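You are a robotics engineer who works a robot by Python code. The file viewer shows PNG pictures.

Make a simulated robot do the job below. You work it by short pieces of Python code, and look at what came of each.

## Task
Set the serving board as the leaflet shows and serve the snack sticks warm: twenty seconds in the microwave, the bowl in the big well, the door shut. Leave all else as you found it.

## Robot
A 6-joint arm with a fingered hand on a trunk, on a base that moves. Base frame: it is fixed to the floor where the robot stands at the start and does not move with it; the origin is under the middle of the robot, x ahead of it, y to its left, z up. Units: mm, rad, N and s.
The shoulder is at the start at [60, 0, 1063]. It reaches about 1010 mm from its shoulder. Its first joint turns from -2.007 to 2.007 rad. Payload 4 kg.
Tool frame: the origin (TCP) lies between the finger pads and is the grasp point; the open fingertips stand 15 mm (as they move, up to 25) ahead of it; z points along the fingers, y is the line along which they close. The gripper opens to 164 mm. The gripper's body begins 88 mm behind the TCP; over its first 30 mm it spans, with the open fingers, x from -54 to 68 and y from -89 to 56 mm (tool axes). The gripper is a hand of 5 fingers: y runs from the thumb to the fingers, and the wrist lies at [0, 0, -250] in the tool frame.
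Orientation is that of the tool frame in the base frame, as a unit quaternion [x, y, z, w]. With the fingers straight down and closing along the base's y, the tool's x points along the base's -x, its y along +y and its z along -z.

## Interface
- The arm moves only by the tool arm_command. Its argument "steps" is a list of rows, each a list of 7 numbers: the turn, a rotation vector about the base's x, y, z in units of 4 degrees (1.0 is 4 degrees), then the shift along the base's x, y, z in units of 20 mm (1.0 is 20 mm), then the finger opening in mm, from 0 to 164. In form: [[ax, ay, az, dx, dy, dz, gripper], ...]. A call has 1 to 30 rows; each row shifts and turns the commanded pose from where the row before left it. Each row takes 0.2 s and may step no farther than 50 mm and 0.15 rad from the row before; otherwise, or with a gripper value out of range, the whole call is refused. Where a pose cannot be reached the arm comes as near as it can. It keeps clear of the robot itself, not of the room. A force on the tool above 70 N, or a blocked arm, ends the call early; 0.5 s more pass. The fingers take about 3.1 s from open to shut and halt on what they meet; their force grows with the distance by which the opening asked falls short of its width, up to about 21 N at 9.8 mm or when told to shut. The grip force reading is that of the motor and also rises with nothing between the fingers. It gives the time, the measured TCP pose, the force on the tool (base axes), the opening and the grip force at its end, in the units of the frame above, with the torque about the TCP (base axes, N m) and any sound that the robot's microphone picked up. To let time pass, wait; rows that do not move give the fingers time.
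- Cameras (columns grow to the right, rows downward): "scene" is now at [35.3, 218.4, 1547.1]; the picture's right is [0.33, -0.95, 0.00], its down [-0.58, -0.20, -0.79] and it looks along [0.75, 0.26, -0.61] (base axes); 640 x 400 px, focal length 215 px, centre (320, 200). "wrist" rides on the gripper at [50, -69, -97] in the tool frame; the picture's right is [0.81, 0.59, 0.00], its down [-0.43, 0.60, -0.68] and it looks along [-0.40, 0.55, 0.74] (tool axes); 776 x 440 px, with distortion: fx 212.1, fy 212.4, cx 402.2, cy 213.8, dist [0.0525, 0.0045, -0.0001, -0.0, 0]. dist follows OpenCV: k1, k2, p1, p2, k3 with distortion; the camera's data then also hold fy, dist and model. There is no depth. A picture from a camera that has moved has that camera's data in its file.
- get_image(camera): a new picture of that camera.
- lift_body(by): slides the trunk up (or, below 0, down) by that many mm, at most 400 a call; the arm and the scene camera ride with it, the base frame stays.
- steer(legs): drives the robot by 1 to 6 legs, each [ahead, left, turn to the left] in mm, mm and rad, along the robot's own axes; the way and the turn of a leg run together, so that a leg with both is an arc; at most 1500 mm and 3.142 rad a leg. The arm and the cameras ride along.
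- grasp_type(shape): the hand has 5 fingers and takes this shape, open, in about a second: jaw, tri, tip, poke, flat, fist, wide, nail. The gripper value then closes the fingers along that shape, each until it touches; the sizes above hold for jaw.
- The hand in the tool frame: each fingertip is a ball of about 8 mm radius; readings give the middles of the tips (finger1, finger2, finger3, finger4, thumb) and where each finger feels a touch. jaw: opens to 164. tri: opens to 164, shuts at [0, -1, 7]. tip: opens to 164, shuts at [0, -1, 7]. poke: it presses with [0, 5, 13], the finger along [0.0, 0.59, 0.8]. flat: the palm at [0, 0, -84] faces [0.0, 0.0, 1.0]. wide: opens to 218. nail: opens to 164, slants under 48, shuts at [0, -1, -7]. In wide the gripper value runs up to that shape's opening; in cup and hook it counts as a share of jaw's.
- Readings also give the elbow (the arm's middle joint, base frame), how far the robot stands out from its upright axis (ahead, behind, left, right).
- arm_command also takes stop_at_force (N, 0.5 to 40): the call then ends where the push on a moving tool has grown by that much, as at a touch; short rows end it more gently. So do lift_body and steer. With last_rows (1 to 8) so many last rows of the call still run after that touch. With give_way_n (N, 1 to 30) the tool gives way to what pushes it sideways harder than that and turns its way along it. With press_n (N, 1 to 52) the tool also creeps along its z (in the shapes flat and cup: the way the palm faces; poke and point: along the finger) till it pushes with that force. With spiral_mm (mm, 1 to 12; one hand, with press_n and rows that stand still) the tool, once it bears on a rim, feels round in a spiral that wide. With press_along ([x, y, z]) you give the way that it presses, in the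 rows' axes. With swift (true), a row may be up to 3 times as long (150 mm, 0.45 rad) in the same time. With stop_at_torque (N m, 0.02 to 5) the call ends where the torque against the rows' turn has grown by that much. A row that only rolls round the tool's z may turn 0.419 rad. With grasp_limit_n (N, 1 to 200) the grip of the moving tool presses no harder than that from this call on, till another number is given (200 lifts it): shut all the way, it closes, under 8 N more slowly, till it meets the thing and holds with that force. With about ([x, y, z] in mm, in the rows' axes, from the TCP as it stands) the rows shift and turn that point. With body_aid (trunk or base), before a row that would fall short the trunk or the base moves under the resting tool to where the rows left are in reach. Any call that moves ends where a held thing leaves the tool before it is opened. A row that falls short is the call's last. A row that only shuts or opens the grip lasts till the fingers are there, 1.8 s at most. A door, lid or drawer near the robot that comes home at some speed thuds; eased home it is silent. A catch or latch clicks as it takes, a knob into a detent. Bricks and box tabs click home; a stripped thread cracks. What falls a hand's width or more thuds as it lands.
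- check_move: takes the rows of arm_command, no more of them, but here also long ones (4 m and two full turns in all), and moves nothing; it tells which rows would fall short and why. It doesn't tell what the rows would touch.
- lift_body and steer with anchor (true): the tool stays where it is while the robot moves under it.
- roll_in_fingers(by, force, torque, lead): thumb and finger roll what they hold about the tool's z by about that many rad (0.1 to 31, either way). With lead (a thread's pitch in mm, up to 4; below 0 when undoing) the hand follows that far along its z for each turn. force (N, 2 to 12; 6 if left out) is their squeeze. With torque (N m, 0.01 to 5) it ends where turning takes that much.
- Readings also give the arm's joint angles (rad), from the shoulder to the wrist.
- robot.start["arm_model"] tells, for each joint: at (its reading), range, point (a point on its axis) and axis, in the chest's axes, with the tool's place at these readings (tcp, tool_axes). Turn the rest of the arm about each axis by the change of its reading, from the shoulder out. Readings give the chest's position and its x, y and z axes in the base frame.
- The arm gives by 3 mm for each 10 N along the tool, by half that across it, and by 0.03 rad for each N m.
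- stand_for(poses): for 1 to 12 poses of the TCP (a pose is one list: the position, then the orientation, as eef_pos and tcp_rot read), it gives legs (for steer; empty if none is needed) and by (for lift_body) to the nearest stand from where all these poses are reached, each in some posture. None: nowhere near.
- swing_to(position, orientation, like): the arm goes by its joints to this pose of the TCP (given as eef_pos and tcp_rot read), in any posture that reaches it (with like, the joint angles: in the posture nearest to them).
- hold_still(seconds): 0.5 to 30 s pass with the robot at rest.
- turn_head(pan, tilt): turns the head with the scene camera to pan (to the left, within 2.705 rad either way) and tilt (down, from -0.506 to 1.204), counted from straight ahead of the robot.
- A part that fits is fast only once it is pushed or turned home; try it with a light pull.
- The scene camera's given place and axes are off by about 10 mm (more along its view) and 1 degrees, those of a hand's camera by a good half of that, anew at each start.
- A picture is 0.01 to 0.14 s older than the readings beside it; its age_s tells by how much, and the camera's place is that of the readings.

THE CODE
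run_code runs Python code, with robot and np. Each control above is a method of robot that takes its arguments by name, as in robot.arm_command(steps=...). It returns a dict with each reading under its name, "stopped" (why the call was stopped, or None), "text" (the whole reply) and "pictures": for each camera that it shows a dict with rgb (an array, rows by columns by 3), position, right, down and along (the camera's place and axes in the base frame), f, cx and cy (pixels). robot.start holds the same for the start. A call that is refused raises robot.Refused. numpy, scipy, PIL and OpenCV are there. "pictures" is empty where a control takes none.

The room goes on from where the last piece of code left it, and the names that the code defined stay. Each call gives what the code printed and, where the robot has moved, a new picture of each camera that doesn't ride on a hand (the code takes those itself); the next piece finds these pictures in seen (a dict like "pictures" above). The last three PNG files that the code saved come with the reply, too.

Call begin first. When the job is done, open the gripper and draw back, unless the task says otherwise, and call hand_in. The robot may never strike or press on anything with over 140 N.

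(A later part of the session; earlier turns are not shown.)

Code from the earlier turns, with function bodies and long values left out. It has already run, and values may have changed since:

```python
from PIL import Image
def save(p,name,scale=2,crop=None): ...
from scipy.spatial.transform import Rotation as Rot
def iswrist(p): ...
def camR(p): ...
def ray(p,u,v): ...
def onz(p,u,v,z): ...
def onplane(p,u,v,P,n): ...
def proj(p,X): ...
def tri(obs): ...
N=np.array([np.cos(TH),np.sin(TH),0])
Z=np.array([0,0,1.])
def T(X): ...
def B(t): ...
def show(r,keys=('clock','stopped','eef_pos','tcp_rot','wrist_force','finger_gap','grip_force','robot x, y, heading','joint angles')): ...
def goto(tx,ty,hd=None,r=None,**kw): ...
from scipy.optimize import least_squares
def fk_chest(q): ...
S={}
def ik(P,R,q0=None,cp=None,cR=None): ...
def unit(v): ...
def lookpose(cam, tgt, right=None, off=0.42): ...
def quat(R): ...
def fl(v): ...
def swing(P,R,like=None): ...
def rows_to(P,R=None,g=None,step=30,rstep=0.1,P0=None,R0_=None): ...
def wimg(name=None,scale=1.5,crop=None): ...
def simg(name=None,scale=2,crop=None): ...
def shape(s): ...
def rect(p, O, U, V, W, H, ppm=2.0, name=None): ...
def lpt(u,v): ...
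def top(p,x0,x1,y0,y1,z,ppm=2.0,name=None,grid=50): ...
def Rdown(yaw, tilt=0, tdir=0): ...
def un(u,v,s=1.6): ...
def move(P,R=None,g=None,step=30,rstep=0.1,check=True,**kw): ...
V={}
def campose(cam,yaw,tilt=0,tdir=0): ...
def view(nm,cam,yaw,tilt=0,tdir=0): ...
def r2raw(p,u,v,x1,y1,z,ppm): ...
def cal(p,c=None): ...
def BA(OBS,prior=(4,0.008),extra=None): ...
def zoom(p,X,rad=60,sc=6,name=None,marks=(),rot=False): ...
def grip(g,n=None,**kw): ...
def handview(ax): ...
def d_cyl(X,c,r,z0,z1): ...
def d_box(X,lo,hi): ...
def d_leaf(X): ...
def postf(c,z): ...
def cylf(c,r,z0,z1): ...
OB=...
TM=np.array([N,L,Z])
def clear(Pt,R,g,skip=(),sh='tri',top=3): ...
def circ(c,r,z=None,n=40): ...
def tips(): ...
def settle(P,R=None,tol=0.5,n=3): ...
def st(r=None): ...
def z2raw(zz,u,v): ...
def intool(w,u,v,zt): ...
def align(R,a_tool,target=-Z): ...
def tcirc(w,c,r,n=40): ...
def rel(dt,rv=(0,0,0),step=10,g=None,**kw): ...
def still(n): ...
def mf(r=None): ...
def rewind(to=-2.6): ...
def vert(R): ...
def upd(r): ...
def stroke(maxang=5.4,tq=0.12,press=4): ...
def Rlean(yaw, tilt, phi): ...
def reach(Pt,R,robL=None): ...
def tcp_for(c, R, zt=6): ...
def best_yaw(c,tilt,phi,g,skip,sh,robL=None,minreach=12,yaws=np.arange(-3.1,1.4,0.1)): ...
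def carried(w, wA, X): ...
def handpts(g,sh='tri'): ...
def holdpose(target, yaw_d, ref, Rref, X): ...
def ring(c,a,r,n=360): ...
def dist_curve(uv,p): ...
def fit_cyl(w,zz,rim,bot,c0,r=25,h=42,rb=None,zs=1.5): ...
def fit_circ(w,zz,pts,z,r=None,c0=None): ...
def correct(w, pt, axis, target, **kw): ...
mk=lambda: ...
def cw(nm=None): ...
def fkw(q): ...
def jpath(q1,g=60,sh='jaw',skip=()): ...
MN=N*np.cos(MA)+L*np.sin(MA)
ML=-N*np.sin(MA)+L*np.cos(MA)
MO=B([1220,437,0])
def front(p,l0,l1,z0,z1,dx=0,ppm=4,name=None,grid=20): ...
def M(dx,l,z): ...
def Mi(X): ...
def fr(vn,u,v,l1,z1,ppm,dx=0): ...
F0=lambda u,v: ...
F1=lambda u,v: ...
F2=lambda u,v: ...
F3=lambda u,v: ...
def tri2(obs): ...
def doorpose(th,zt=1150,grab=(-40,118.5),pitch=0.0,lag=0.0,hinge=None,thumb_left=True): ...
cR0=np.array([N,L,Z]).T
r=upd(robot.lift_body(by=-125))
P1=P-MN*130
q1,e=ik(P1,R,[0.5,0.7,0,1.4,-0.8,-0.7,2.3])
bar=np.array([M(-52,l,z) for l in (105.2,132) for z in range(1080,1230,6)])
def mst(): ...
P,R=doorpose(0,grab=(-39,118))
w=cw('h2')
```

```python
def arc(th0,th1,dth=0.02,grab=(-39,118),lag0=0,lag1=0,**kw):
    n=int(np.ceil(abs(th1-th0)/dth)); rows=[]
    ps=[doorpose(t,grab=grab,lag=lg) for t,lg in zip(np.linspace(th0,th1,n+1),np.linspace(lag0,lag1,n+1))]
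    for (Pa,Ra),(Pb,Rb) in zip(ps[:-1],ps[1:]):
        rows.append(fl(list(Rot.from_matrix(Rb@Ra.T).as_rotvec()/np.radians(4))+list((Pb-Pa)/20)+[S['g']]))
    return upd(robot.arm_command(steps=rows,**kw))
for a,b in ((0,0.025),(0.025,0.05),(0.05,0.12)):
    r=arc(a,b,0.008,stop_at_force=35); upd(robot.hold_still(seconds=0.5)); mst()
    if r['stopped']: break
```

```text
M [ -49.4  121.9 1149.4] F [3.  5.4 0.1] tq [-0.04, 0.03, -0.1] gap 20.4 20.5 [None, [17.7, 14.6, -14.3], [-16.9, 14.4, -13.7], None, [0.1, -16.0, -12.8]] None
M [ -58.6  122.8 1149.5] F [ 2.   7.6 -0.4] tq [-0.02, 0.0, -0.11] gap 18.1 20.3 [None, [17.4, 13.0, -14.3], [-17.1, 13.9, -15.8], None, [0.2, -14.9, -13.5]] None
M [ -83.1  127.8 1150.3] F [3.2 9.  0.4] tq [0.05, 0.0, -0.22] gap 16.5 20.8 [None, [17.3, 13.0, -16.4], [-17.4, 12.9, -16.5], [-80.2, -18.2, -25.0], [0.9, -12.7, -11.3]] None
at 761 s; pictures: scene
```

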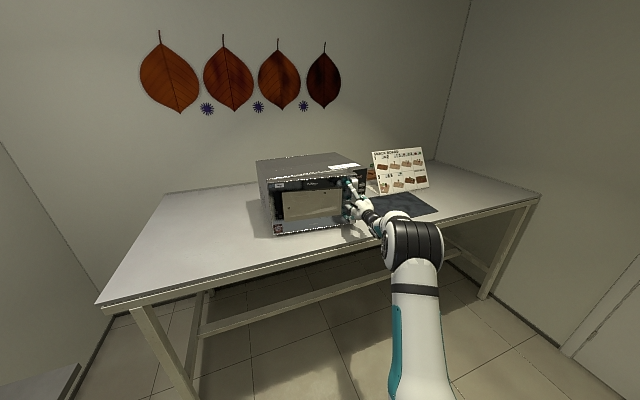

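```python
def doorstep(th,dth,grab=(-39,118),k=0.3,turn=1.0):
    f=np.array(S['r'].get('mean force',S['r']['wrist_force'])); Rz=Rot.from_rotvec(-Z*th); rad=Rz.apply(ML)
    (Pa,Ra),(Pb,Rb)=doorpose(th,grab=grab),doorpose(th+dth,grab=grab)
    d=Pb-Pa+rad*np.clip(k*(f@rad),-3,3); n=max(1,int(np.ceil(np.linalg.norm(d)/8)))
    rows=[fl([0,0,-dth*turn/n/np.radians(4)]+list(d/n/20)+[S['g']])]*n+still(2)
    r=upd(robot.arm_command(steps=rows))
    f=np.array(r.get('mean force',r['wrist_force'])); Rz=Rot.from_rotvec(-Z*(th+dth))
    print(round(th+dth,2),Mi(S['p']).round(1),'Fn,Fr',round(f@Rz.apply(MN),1),round(f@Rz.apply(ML),1),'tz',r['ft_torque'][2],r['finger_gap'],S['q'].round(2)[4:],r['stopped'])
    return th+dth,np.linalg.norm(f)
th=0.12; TRACK=[]
while th<0.8:
    th,f=doorstep(th,0.085); TRACK.append(Mi(S['p'])[:2])
    if f>20: break
mst(); w=cw('h3'); save(w,'a.png',1.5)
```

```text
0.21 [-116.7  139.8 1148. ] Fn,Fr 1.7 8.3 tz -0.19 14.6 [-0.5  -0.73  1.96] None
0.29 [-146.3  153.6 1150.1] Fn,Fr 1.3 6.5 tz -0.15 13.3 [-0.31 -0.76  1.8 ] None
0.38 [-174.1  168.7 1150.1] Fn,Fr 1.1 7.2 tz -0.13 12.0 [-0.13 -0.78  1.66] None
0.46 [-201.4  185.6 1149.6] Fn,Fr 0.5 5.6 tz -0.08 11.1 [ 0.07 -0.82  1.52] None
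0.55 [-228.8  206.3 1150.3] Fn,Fr 1.5 7.1 tz -0.16 11.0 [ 0.26 -0.86  1.4 ] None
0.63 [-252.   229.2 1149.8] Fn,Fr 1.1 5.2 tz -0.1 9.6 [ 0.46 -0.93  1.28] None
0.71 [-274.6  253.6 1149.2] Fn,Fr 1.4 5.9 tz -0.15 9.8 [ 0.65 -1.    1.18] None
0.8 [-294.8  278.5 1150.9] Fn,Fr 1.3 6.2 tz -0.17 9.7 [ 0.84 -1.09  1.08] None
0.88 [-311.9  307.  1150.5] Fn,Fr 1.1 5.4 tz -0.16 9.0 [ 1.02 -1.18  1.01] None
M [-311.9  307.  1150.5] F [4.9 2.6 1.1] tq [0.1, -0.02, -0.16] gap 9.0 20.6 [[80.0, -17.7, -25.2], [16.8, 12.7, -19.3], [-17.6, 13.0, -19.3], [-79.1, -18.4, -27.5], [0.0, -17.4, -16.1]] None
at 776 s; pictures: scene, a.png
```

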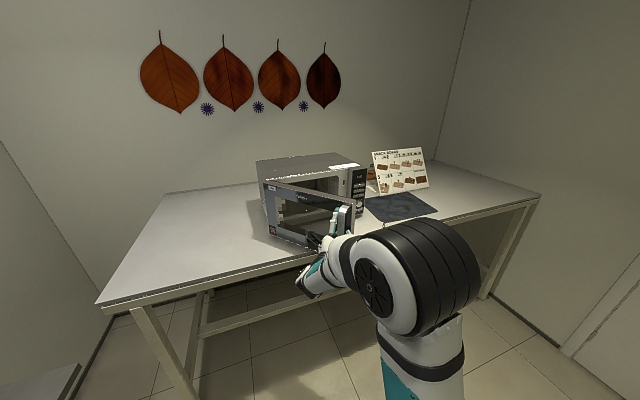

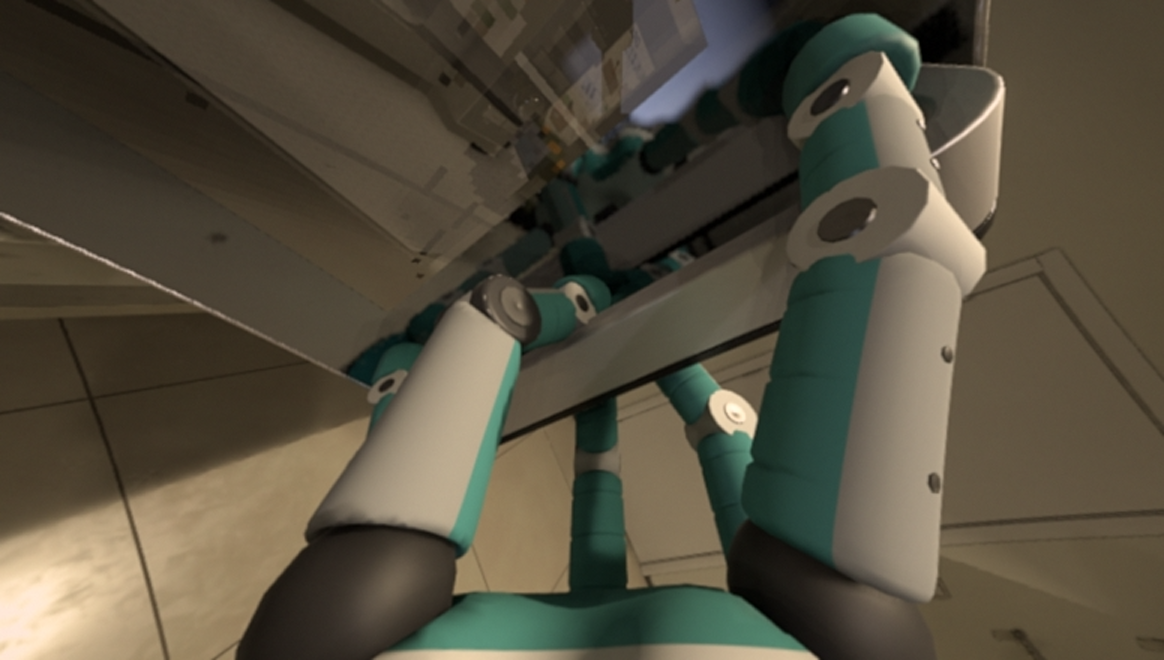

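```python
import time; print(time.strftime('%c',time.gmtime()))
for i in range(2):
    th,f=doorstep(th,0.08); TRACK.append(Mi(S['p'])[:2])
Xs=np.array(TRACK); s=least_squares(lambda x:np.hypot(*(Xs-x[:2]).T)-x[2],[0,500,385]); print(s.x,s.fun.round(1))
grip(58); upd(robot.hold_still(seconds=0.5)); mst()
w=cw('h4')
move(S['p']-S['R'][:,2]*75,step=10,stop_at_force=5); mst()
w=cw('h5'); save(w,'a.png',1.5)
```

```text
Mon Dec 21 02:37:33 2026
0.96 [-327.6  332.2 1150.1] Fn,Fr 0.5 4.7 tz -0.16 9.3 [ 1.19 -1.28  0.95] None
1.04 [-339.8  361.3 1150. ] Fn,Fr 0.9 4.3 tz -0.1 9.3 [ 1.34 -1.39  0.91] None
[ 29.452 510.737 398.46 ] [ 0.3 -0.4 -0.4  0.3  0.8 -0.4 -0.2  0.3 -0.9  0.7 -0.1]
M [-339.5  360.3 1148.9] F [-0.3 -0.   0.3] tq [0.0, 0.0, -0.03] gap 57.4 0.0 None None
Traceback (most recent call last):
  File "code103", line 8, in <module>
    move(S['p']-S['R'][:,2]*75,step=10,stop_at_force=5); mst()
    ~~~~^^^^^^^^^^^^^^^^^^^^^^^^^^^^^^^^^^^^^^^^^^^^^^^
  File "code17", line 8, in move
    raise RuntimeError('CHECK: '+c[:400])
RuntimeError: CHECK: would fall short: row 1, 2 (row 1: joint 5 at its end (1 is at the shoulder); short by 14.0 mm and 0.017 rad; no clear posture reaches the last pose from here; it does with the base 0.0 mm ahead and 100.0 to the left; it does with the tool turned by [0.0, 0.0, 0.262] rad about the base axes; with body_aid the robot looks for a place from which the rows are in reach)
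fingertips at the last pose, as
at 783 s; pictures: scene
```

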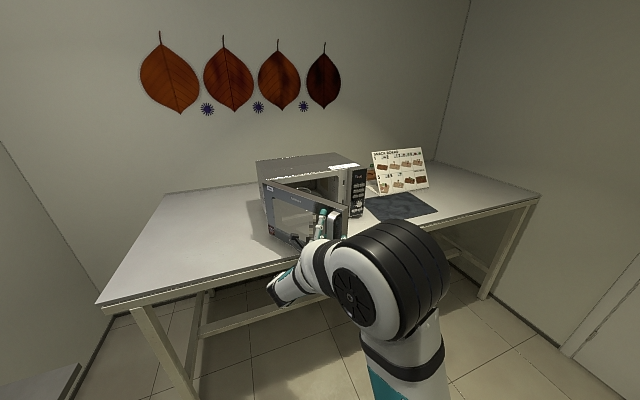

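```python
HINGE=np.array([28.,509.])
def drive(dT,**kw):
    h=S['r']['robot x, y, heading'][2]; d=B([dT[0],dT[1],0])[:2]
    return upd(robot.steer(legs=[[float(d@[np.cos(h),np.sin(h)]),float(d@[-np.sin(h),np.cos(h)]),0.]],**kw))
tz=T(S['R'][:,2]); print(tz)
r=drive(-tz[:2]*90,stop_at_force=6); mst()
r=drive([-130,0]); mst(); print(T(S['cp']))
w=cw('h5'); save(w,'a.png',1.5)
```

```text
[ 0.537 -0.843  0.005]
M [-382.   438.8 1150.1] F [-0.5 -1.1  0.3] tq [0.04, 0.0, 0.0] gap 57.4 0.0 None None
M [-514.4  446.8 1150.9] F [-1.  -0.3 -0.4] tq [0.01, 0.01, -0.02] gap 57.4 0.0 None None
[ 101.667  965.637 1101.2  ]
at 788 s; pictures: scene, a.png
```

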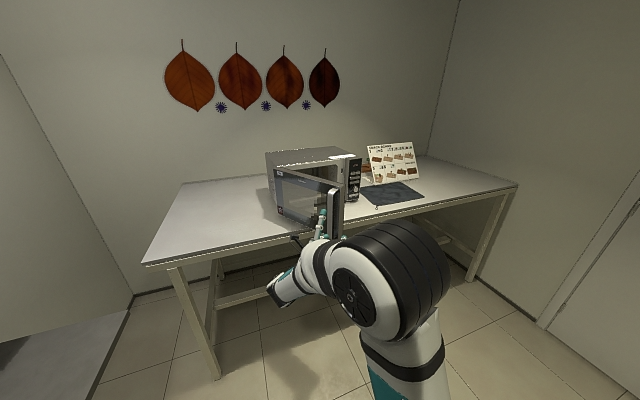

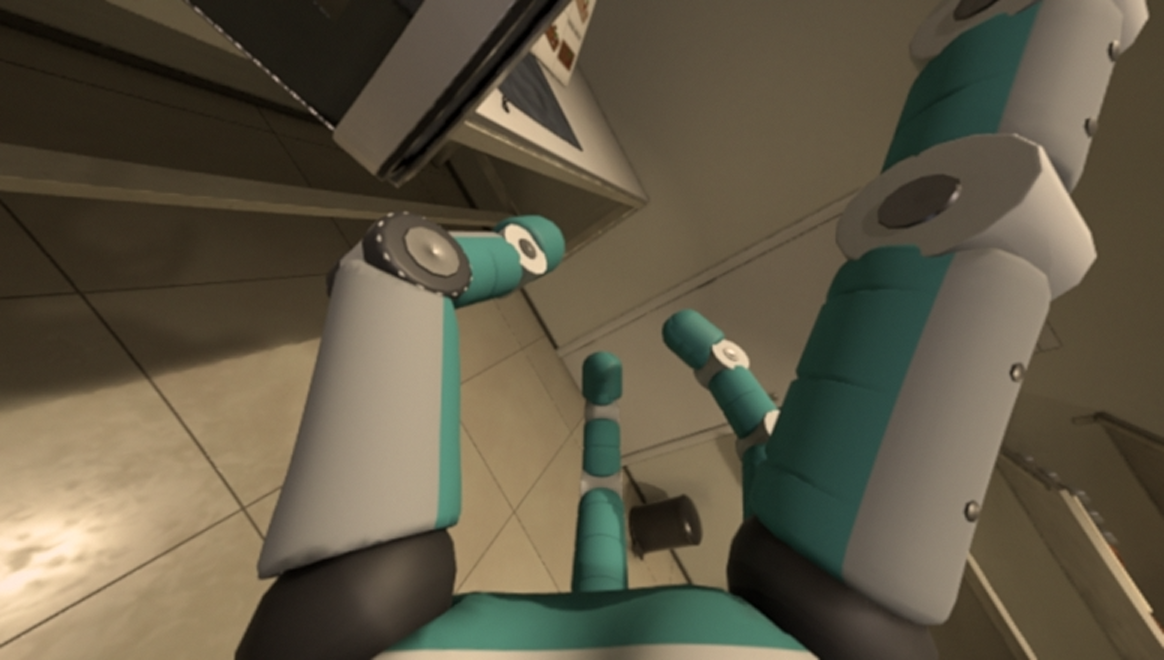

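```python
def doorf(th):
    Rz=Rot.from_rotvec(-Z*th); n=Rz.apply(MN); l=Rz.apply(ML); h=M(HINGE[0],HINGE[1],0)
    def f(X):
        Y=X@TM-h; Y=np.c_[Y@n+HINGE[0],Y@l+HINGE[1],X[:,2]]
        return np.minimum(d_box(Y,[-12,95,1008],[32,512,1284]),d_box(Y,[-54,103,1020],[-10,133,1275]))
    return f
OB['door']=doorf(1.07)
R=doorpose(0)[1]; move(B([730,960,1170]),R); shape('fist')
r=upd(goto(102,400)); st(); print(T(S['cp']))
r=upd(goto(300,400)); st(); print(T(S['cp']))
robot.turn_head(pan=0.1,tilt=0.45)
# camera on top, looking in
P,R=lookpose(M(-230,150,1200),M(170,290,1070),right=-ML,off=0.4); print(Mi(P),T(R[:,2]),ik(P,R),clear(T(P),R,10,sh='jaw'))
p=simg('a.png',4,(200,100,400,250))
```

```text
T [ 730.4  405.  1169.4] F [-0.5  0.6 -0.4] tq [-0.01, -0.02, 0.0] gap 0.0 gf 0.1 stop None {}
[ 101.885  403.214 1101.4  ]
T [ 924.8  405.9 1168.9] F [ 0.2 -0.7 -0.5] tq [0.0, -0.01, -0.03] gap 0.0 gf 0.0 stop None {}
[ 297.618  405.544 1100.8  ]
[-136.666  187.77  1118.404] [0.939 0.341 0.045] (array([-0.259,  0.516,  0.   ,  1.917, -0.114, -0.911,  2.685]), 4.961181737890443e-13) [(68.5, 'table', 'p3'), (118.3, 'mw', 't2'), (123.6, 'door', 'palm')]
at 801 s; pictures: scene, a.png
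```

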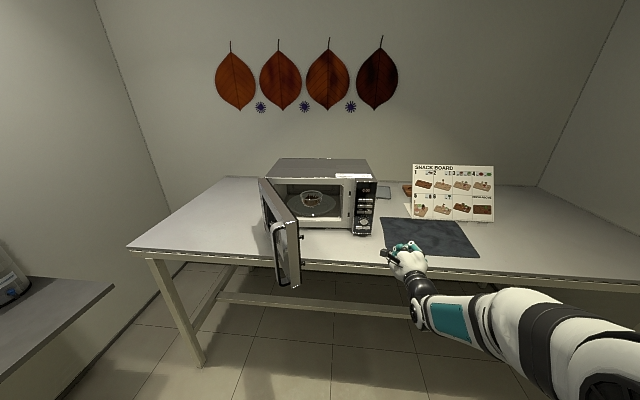

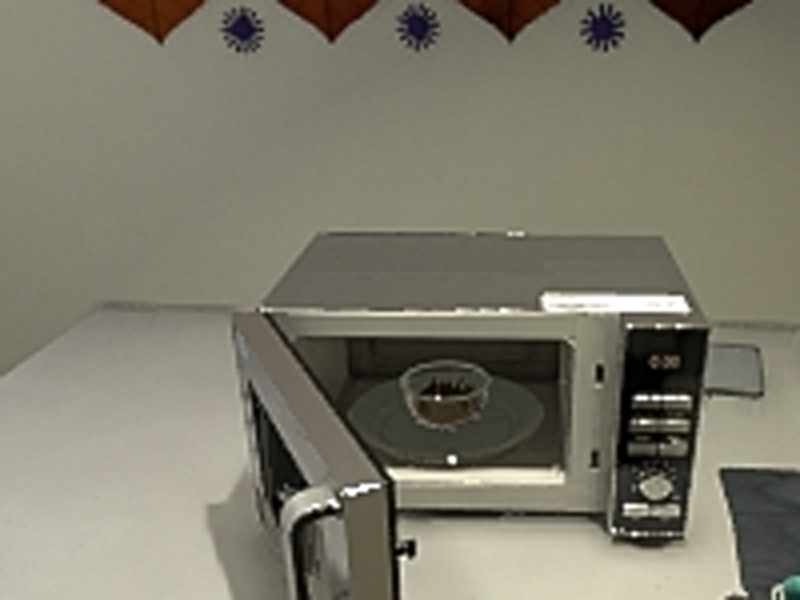

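```python
move(P,R); w=cw('in1'); zoom(w,M(190,310,1080),110,5,'a.png')
P,R=lookpose(M(-110,230,1205),M(190,310,1070),right=-ML,off=0.4); print(Mi(P),T(R[:,2]),ik(P,R),clear(T(P),R,10,sh='jaw',skip=('mw',)))
move(P,R); w=cw('in2'); zoom(w,M(190,310,1080),60,9,'b.png'); save(w,'c.png',1.6)
```

```text
[ -23.569  258.216 1112.645] [ 0.961  0.267 -0.068] (array([-0.358,  0.771,  0.   ,  1.407,  0.168, -0.546,  2.473]), 4.513137185009612e-13) [(67.5, 'table', 'p3'), (68.3, 'door', 'wrist'), (463.5, 'trayrim', 't2')]
at 807 s; pictures: scene, a.png, b.png, c.png
```

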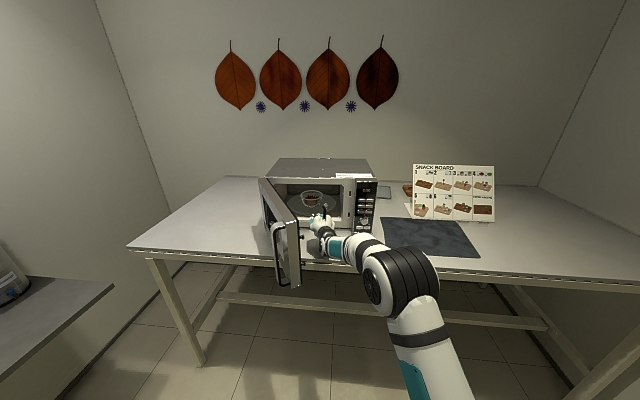

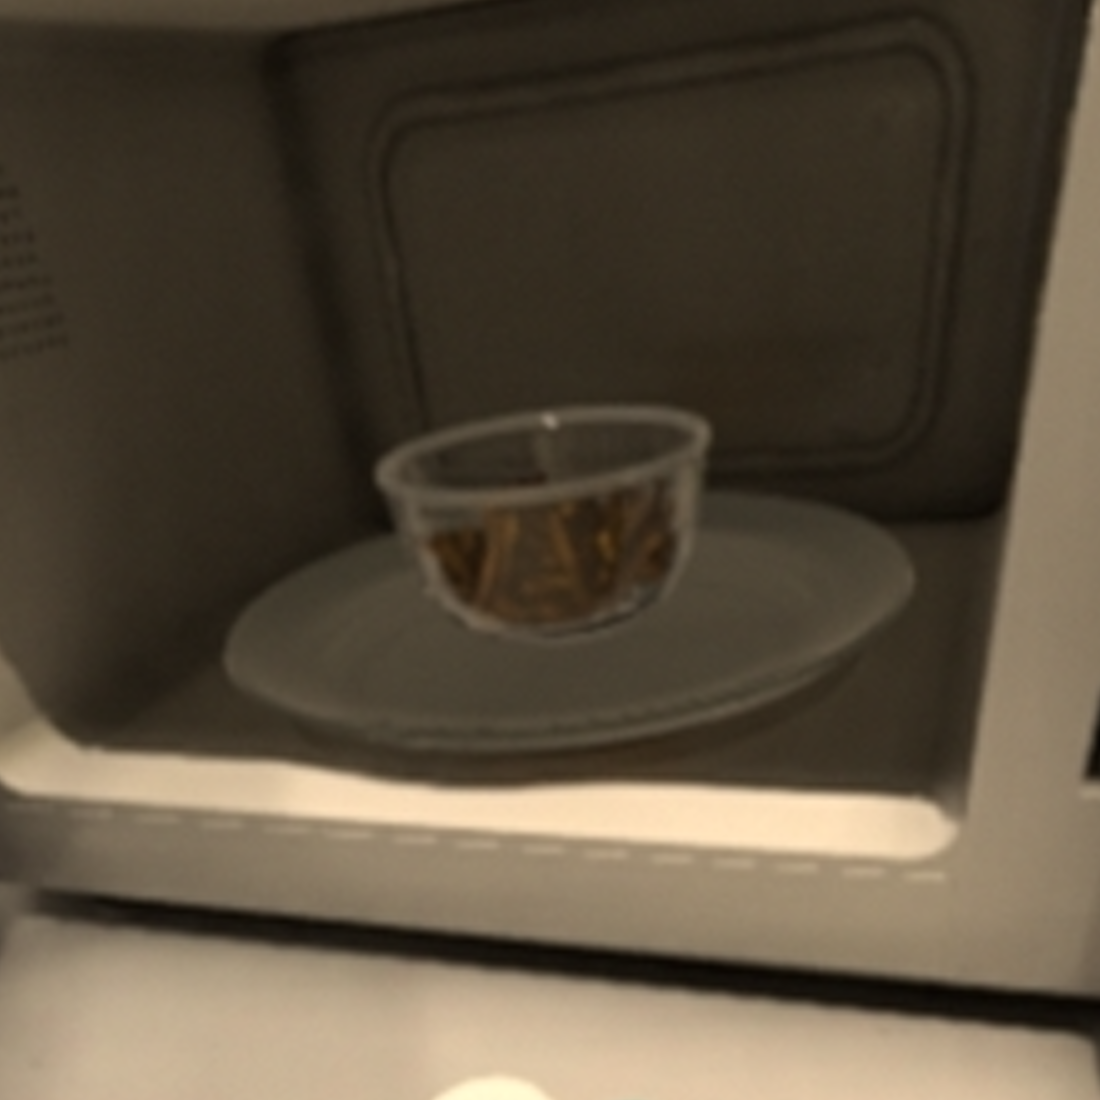

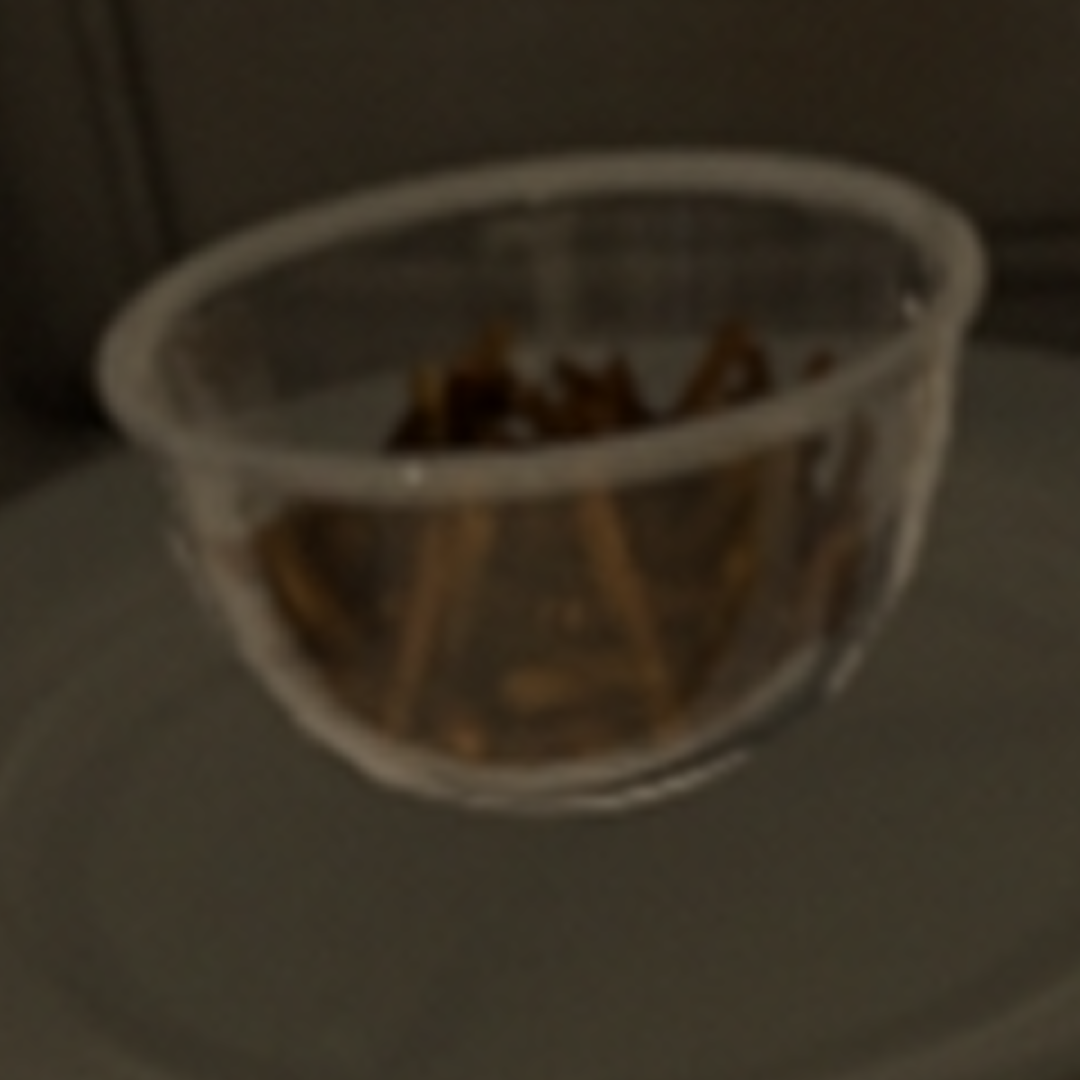

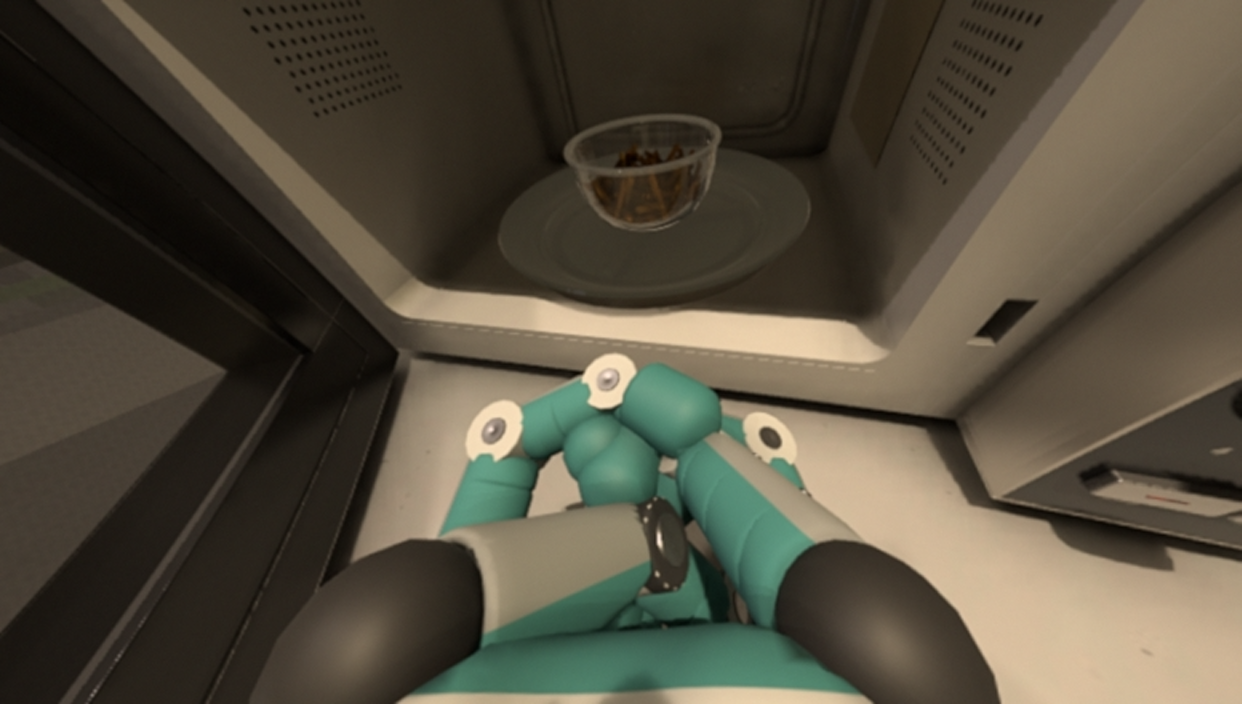

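```python
P,R=lookpose(M(-90,315,1200),M(190,310,1075),right=-ML,off=0.4); print(Mi(P),clear(T(P),R,10,sh='jaw',skip=('mw',)))
P,R=lookpose(M(-90,275,1205),M(190,330,1085),right=-ML,off=0.3); print(Mi(P),clear(T(P),R,10,sh='jaw',skip=('mw',)))
w1_,w2_=cal(V['in1']),cal(V['in2'])
_,z1=zoom(w1_,M(190,310,1080),110,5); _,z2=zoom(w2_,M(190,310,1080),60,9)
rim1=[(375,475),(712,432),(560,407),(530,501),(450,432),(650,478),(420,500),(660,409)]
rim2=[(97,365),(990,270),(680,149),(420,505),(300,208),(800,437),(190,470),(900,178)]
def fit_ring(obs,x0):
    def f(x):
        out=[]
        for w,zz,pts in obs:
            uv=proj(w,ring(M(*x[:3]),Z,x[3])); out+=[dist_curve(uv,np.array(z2raw(zz,*p))) for p in pts]
        return out
    s=least_squares(f,x0); print(s.x.round(1),s.fun.round(1)); return s.x
BR=fit_ring([(w1_,z1,rim1),(w2_,z2,rim2)],[190,310,1120,60])
TT=fit_ring([(w1_,z1,[(224,660),(915,575),(480,750),(750,493),(330,552),(750,700),(300,725)]),(w2_,(0,0,1.6),[(499,235),(811,207),(630,305),(540,282),(760,268),(540,182),(770,162)])],[190,310,1060,130])
for nm,a,b in (('floorR',(955,850),(888,358)),('floorL',(5,790),(388,308)),('backR',(1003,515),(826,151))):
    X,e=tri([(w1_,*z2raw(z1,*a)),(w2_,b[0]/1.6,b[1]/1.6)]); print(nm,Mi(X),e)
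p=seen['scene']
```

```text
[  -0.242  312.88  1106.54 ] [(-23.5, 'door', 'wrist'), (61.5, 'table', 'p3'), (465.8, 'trayrim', 't2')]
[   8.114  296.933 1123.218] [(34.3, 'door', 'wrist'), (67.4, 'table', 'palm'), (453.5, 'trayrim', 't2')]
[ 179.7  305.6 1116.7   63.5] [-1.1 -0.5  1.6  0.6  0.4  0.6  0.1  0.8 -1.1 -1.4  1.5  1.5  1.4  0.9
  0.6  0.9]
[ 182.   304.2 1066.2  135. ] [-0.2  0.1  1.2  1.8  2.  -0.1  0.3 -0.9 -0.8  3.2 -1.5 -1.1  0.4  0.4]
floorR [  31.13   143.167 1050.699] [1.2, 1.2]
floorL [  43.695  483.237 1042.041] [3.6, 3.6]
backR [ 322.901  141.145 1053.72 ] [1.2, 1.2]
at 807 s; pictures: none, as the robot has not moved
```

```python
# roll the view upward to see the opening's top edge
P,R=lookpose(M(-150,235,1215),M(31,290,1200),right=-ML,off=0.2); print(Mi(P),clear(T(P),R,10,sh='jaw',skip=('mw',)),ik(P,R))
move(P,R); w=cw('in3'); front(w,100,520,1030,1300,31,3,'a.png')
# wall profile overlay
def prof(rs):
    return [ring(M(BR[0],BR[1],z),Z,r,60) for z,r in rs]
a1=zoom(w2_,M(190,310,1080),60,7,None,prof([(1117,63),(1105,56),(1085,50),(1066,42),(1057,33)]))[0]
a2=zoom(w,M(180,305,1085),45,9,None,prof([(1117,63),(1105,56),(1085,50),(1066,42),(1057,33)]))[0]
Image.fromarray(np.hstack([a1[:810],a2])).save('b.png')
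```

```text
[ -30.442  271.761 1181.086] [(37.5, 'table', 'wrist'), (72.4, 'door', 'wrist'), (492.6, 'trayrim', 'm2')] (array([-0.36 ,  0.922,  0.   ,  1.302,  0.033, -1.12 ,  2.512]), 3.3884293464042443e-13)
at 809 s; pictures: scene, a.png, b.png
```

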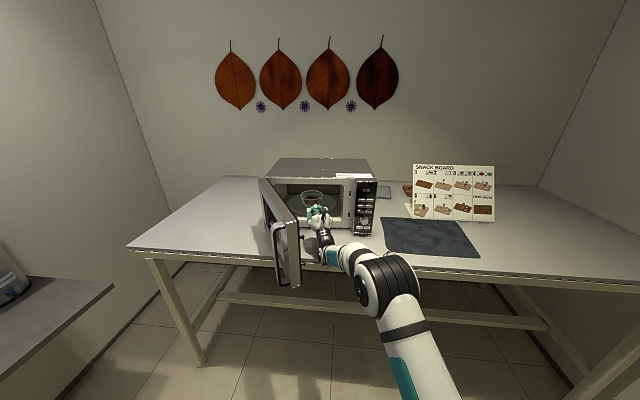

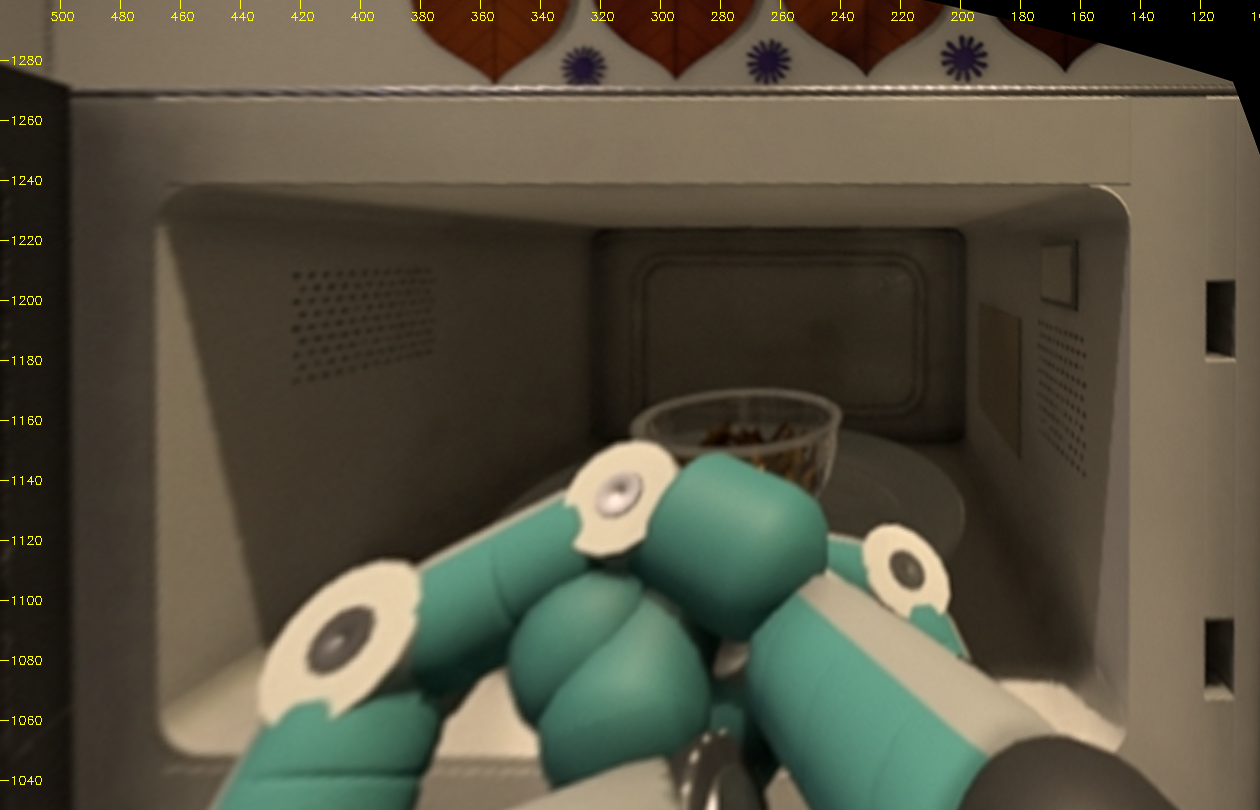

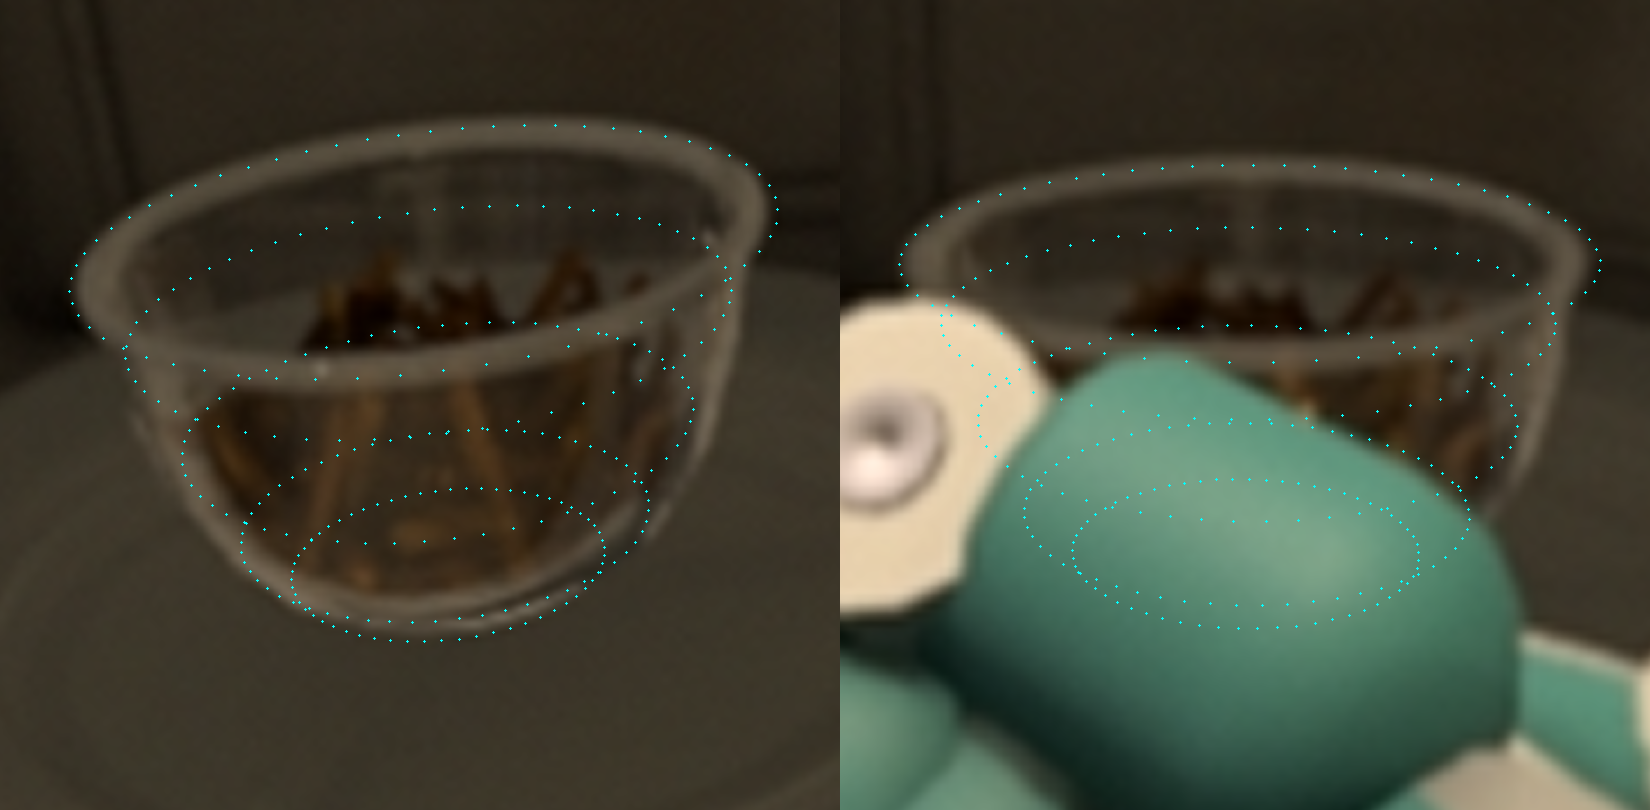

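```python
def mwf(X):
    Y=np.c_[(X@TM-MO)@MN,(X@TM-MO)@ML,X[:,2]]
    return np.minimum.reduce([d_box(Y,[31,0,1239],[360,510,1284]),d_box(Y,[31,0,993],[360,510,1049]),d_box(Y,[31,0,993],[360,144,1284]),d_box(Y,[-18,0,993],[40,96,1284]),d_box(Y,[31,467,993],[360,510,1284]),d_box(Y,[320,0,993],[360,510,1284])])
OB['mw']=mwf
OB['turn']=cylf(T(M(182,304,0)),135,1049,1065)
_hp2=handpts
def handpts(g,sh='tri'):
    H,nm=_hp2(g,sh); H=H.copy()
    for i,n in enumerate(nm):
        if n=='wrist' and -240<H[i,2]<-140: H[i,3]=31
    return H,nm
def rimpose(c,yaw,alpha=np.radians(38),rr=50.5,zz=1099):
    # c: bowl centre (T); the axis point between the tips lies rr from the centre at height zz
    R=Rdown(-np.pi/2+yaw,np.pi/2-alpha,yaw); d=np.array([np.cos(yaw),np.sin(yaw),0])
    return np.array([c[0],c[1],zz])-d*rr-6*T(R[:,2]),R
BC=T(M(BR[0],BR[1],1116)); YAW=0.246
Pg,Rg=rimpose(BC,YAW); print(BC,Pg,T(Rg[:,0]),T(Rg[:,1]),T(Rg[:,2]))
dd=np.array([np.cos(YAW),np.sin(YAW),0])
def armclear(q,cp,cR):
    p,R,pts=fk_chest(q); W={k:T(cp+cR@v) for k,v in pts.items()}
    X=np.vstack([np.linspace(W[1],W[3],10),np.linspace(W[3],W[5],14)])
    return sorted((round(float(f(X).min()-55),1),k) for k,f in OB.items())[:2]
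for off in ([0,0,0],[0,0,10],-dd*60+Z*20,-dd*150+Z*30,-dd*260+Z*30):
    q,e=ik(B(Pg+off),Rg,[0,0.7,0,1,0,0.5,0],cp=B([420,450,1000]),cR=cR0)
    print(np.round(off),clear(Pg+off,Rg,40),q.round(2),round(e),armclear(q,B([420,450,1000]),cR0))
```

```text
[1385.473  750.586 1116.   ] [1331.908  737.136 1102.694] [-0.244  0.97  -0.   ] [0.597 0.15  0.788] [ 0.764  0.192 -0.616]
[0 0 0] [(2.5, 'turn', 'f1g'), (17.8, 'mw', 'wrist'), (72.5, 'table', 'f1g')] [-0.35  0.93  0.    0.56 -0.12  0.76  0.15] 0 [(43.4, 'mw'), (73.0, 'door')]
[ 0  0 10] [(9.1, 'mw', 'wrist'), (12.5, 'turn', 'f1g'), (82.5, 'table', 'f1g')] [-0.35  0.95  0.    0.5  -0.11  0.8   0.14] 0 [(43.4, 'mw'), (72.9, 'door')]
[-58. -15.  20.] [(12.1, 'mw', 'palm'), (23.3, 'turn', 't0'), (88.1, 'door', 'f1')] [-0.36  0.63  0.    1.   -0.15  0.61  0.19] 0 [(68.8, 'door'), (102.2, 'mw')]
[-145.  -37.   30.] [(44.9, 'mw', 'f4'), (61.4, 'door', 'f1'), (85.4, 'turn', 't0')] [-0.37  0.33  0.    1.42 -0.21  0.49  0.27] 0 [(60.8, 'door'), (180.4, 'mw')]
[-252.  -63.   30.] [(28.9, 'door', 'f1'), (102.5, 'table', 'f1g'), (110.3, 'mw', 'f4g')] [-0.41  0.02  0.    1.81 -0.31  0.43  0.38] 0 [(48.5, 'door'), (265.3, 'table')]
at 809 s; pictures: none, as the robot has not moved
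```

```python
Rh=Rot.from_rotvec(Z*0.25).as_matrix()@doorpose(0)[1]@Rot.from_rotvec([0,0,0.9]).as_matrix()
print(ik(M(-200,170,1200),Rh))
move(M(-130,215,1195),Rh); move(B([930,520,1230]),Rh)
r=upd(goto(420,440)); st(); print(T(S['cp']))
r=upd(robot.lift_body(by=-60)); st()
move(S['p']+Z*40-N*20)
r=upd(robot.lift_body(by=-40)); st(); print(T(S['cp']))
P1=B([1040,570,1170]); q1,e=ik(P1,Rg,[-0.3,0,0,1.8,-0.3,0.5,0.3]); print(S['q'],q1,e,jpath(q1,10))
```

```text
(array([-0.277,  0.189,  0.   ,  2.113, -0.029, -0.732,  2.493]), 2.332020304174983e-13)
T [1048.5  558.2 1231.2] F [-0.7  0.   0.1] tq [0.01, -0.01, -0.02] gap 0.0 gf 0.1 stop None {}
[ 416.744  442.267 1102.   ]
T [1048.2  557.4 1172.6] F [0.2 0.2 0.3] tq [0.0, 0.01, -0.02] gap 0.0 gf 0.1 stop None {}
T [1028.3  556.9 1171.9] F [-0.1  0.1  0. ] tq [0.04, -0.03, 0.0] gap 0.0 gf 0.2 stop None {}
[ 415.765  442.155 1002.8  ]
[-0.129 -0.246  0.     2.377 -0.312 -0.581  2.74 ] [-0.211 -0.17   0.     1.92   0.06   0.486 -0.075] 4.2722308629005614e-13 (99.0, 'door', 'cam')
at 820 s; pictures: scene
```

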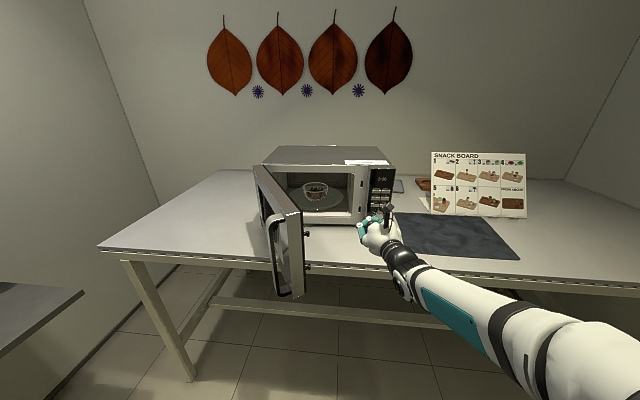

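```python
show(swing(P1,Rg,q1))
shape('tri'); grip(48)
Pa=Pg-dd*170+Z*35; print(clear(Pa,Rg,48))
move(B(Pa),Rg,step=20); 
Pa=Pg-dd*70+Z*25; print(clear(Pa,Rg,48))
move(B(Pa),Rg,step=12,stop_at_force=4); mst()
w=cw('bw1'); PR=[(1116,62),(1105,57),(1085,53),(1068,43)]
zoom(w,M(150,300,1095),140,3.5 if False else 4,'a.png',prof(PR)+list(tips())); simg('b.png',6,(250,140,410,260));
```

```text
{'clock': 824.7, 'stopped': None, 'eef_pos': [821.7, 855.7, 1170.8], 'tcp_rot': [0.439, 0.784, 0.383, 0.214], 'wrist_force': [-0.2, -0.1, 1.0], 'finger_gap': 0.0, 'grip_force': 0.0, 'robot x, y, heading': [266.0, 543.8, 0.305], 'joint angles': [-0.211, -0.182, 0.0, 1.927, 0.061, 0.487, -0.077]}
 T [1040.737  569.456 1170.8  ]
[(48.2, 'mw', 'f4'), (55.5, 'door', 'f1'), (105.2, 'table', 't0')]
[(11.9, 'mw', 'f4'), (25.9, 'turn', 't0'), (85.2, 'door', 'f1')]
M [  57.5  281.  1127.3] F [ 0.  -0.2 -0.1] tq [0.03, -0.01, 0.0] gap 49.1 0.1 None None
at 836 s; pictures: scene, a.png, b.png
```

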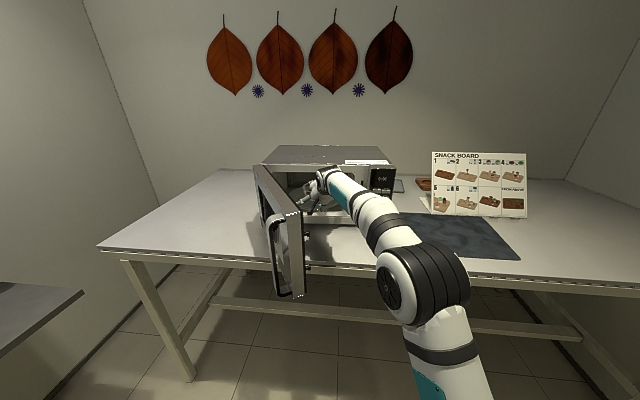

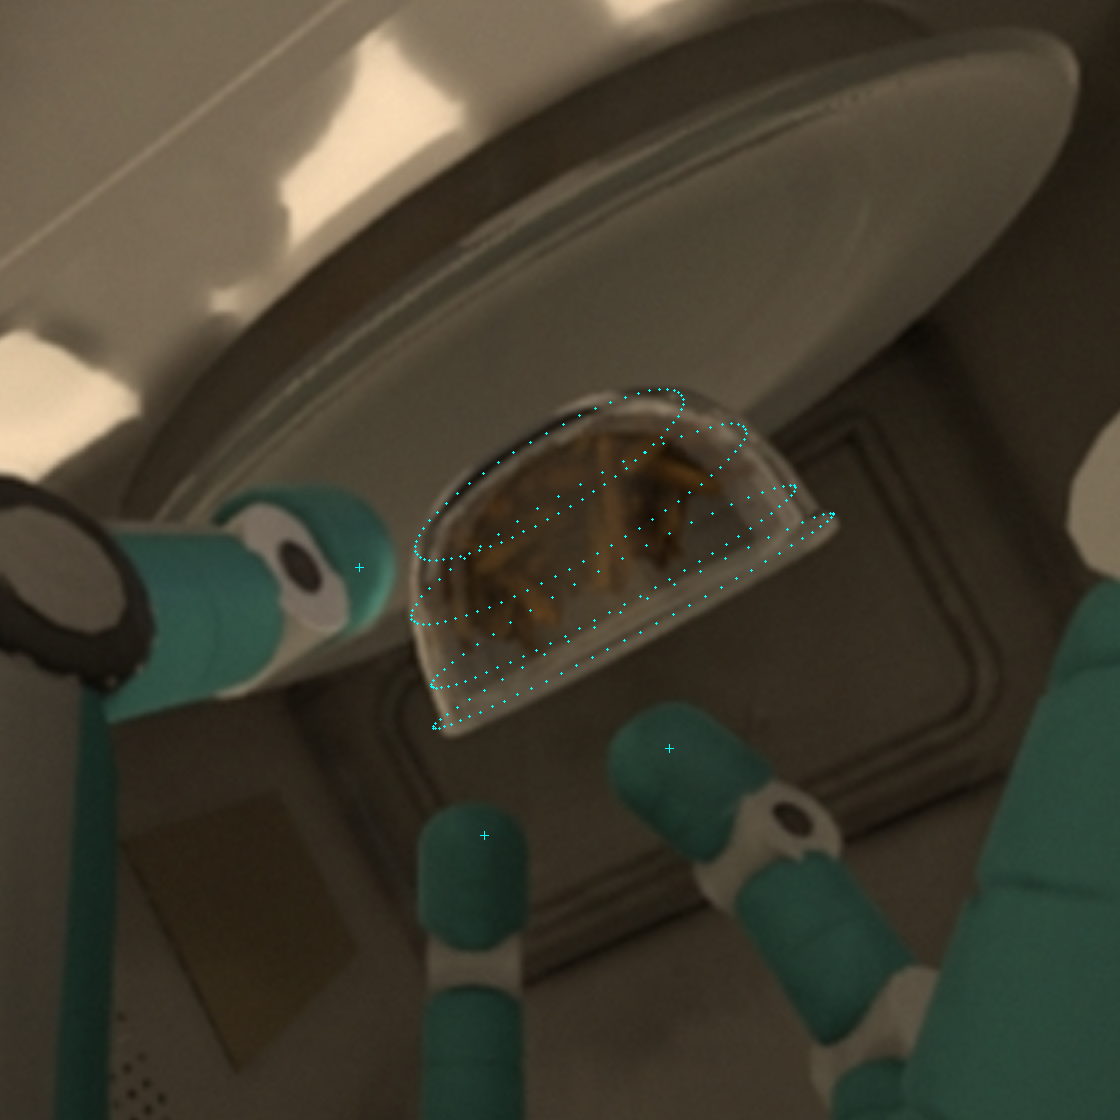

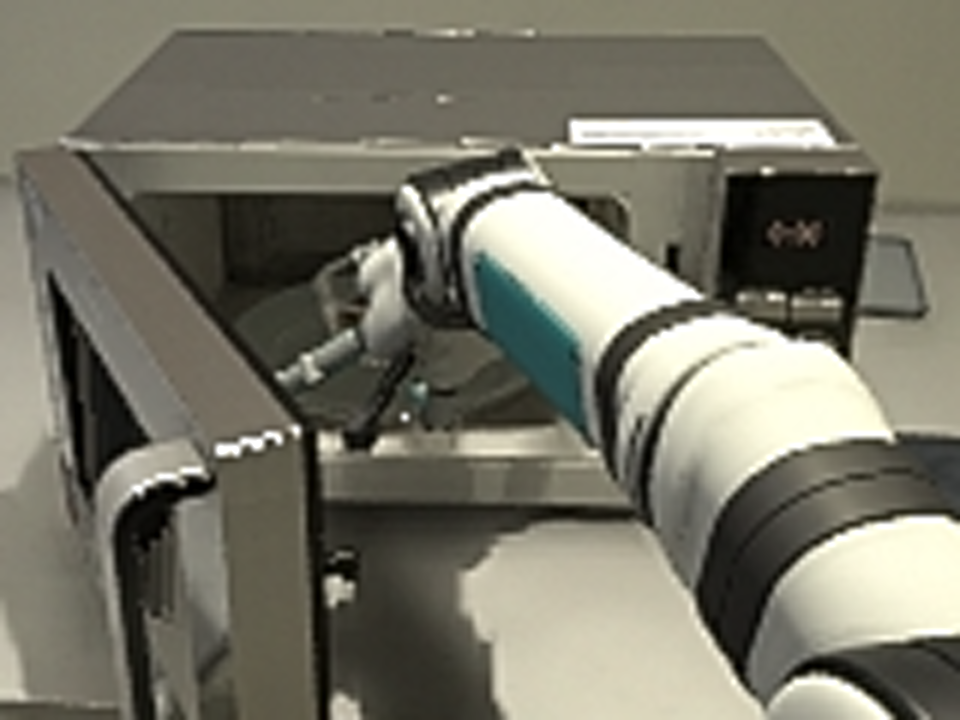

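```python
WALL=np.array([(59,1117),(55.5,1110),(51.5,1086),(42,1069),(33,1064),(0,1064)],float)
def bowlf(c,dz=0):
    def f(X):
        p=np.c_[np.hypot(X[:,0]-c[0],X[:,1]-c[1]),X[:,2]-dz]; d=np.linalg.norm(p-WALL[0],axis=1)-3.5
        for a,b in zip(WALL[:-1],WALL[1:]):
            t=np.clip((p-a)@(b-a)/((b-a)@(b-a)),0,1); d=np.minimum(d,np.linalg.norm(p-a-np.outer(t,b-a),axis=1)-2)
        return d
    return f
def bclear(Pt,R,g,c):
    H,nm=handpts(g); X=(H[:,:3]@R.T)@TM.T+Pt; d=bowlf(c)(X)-H[:,3]
    return {k:round(float(min(d[i] for i,n in enumerate(nm) if n==k)),1) for k in ('t0','t2','m2')}
BC=BC+[0,1,0]; Pg,Rg=rimpose(BC,YAW,rr=50.5,zz=1100)
for off,g in ((-dd*40+Z*20,48),(-dd*20+Z*15,48),(-dd*8+Z*9,48),(-dd*2+Z*4,48),(-dd*2+Z*4,40),(Z*0,40),(Z*0,30),(Z*0,20),(Z*0,16)):
    print(np.round(off),g,bclear(Pg+off,Rg,g,BC),clear(Pg+off,Rg,g,top=2))
```

```text
[-39. -10.  20.] 48 {'t0': 42.9, 't2': 16.8, 'm2': 35.5} [(6.5, 'mw', 'palm'), (21.2, 'turn', 't0')]
[-19.  -5.  15.] 48 {'t0': 26.2, 't2': 5.6, 'm2': 23.1} [(10.4, 'mw', 'wrist'), (16.2, 'turn', 't0')]
[-8. -2.  9.] 48 {'t0': 15.3, 't2': 4.8, 'm2': 16.2} [(10.2, 'turn', 't0'), (12.3, 'mw', 'wrist')]
[-2. -0.  4.] 48 {'t0': 10.5, 't2': 6.7, 'm2': 12.3} [(5.2, 'turn', 't0'), (14.3, 'mw', 'wrist')]
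[-2. -0.  4.] 40 {'t0': 7.3, 't2': 5.1, 'm2': 9.6} [(7.5, 'turn', 'f1g'), (14.3, 'mw', 'wrist')]
[0. 0. 0.] 40 {'t0': 6.7, 't2': 4.2, 'm2': 6.6} [(3.5, 'turn', 'f1g'), (16.9, 'mw', 'wrist')]
[0. 0. 0.] 30 {'t0': 2.4, 't2': 1.6, 'm2': 3.3} [(3.5, 'turn', 'f1g'), (16.9, 'mw', 'wrist')]
[0. 0. 0.] 20 {'t0': -1.4, 't2': -0.8, 'm2': -0.1} [(3.5, 'turn', 'f1g'), (16.9, 'mw', 'wrist')]
[0. 0. 0.] 16 {'t0': -2.9, 't2': -1.7, 'm2': -1.5} [(3.5, 'turn', 'f1g'), (16.9, 'mw', 'wrist')]
at 836 s; pictures: none, as the robot has not moved
```

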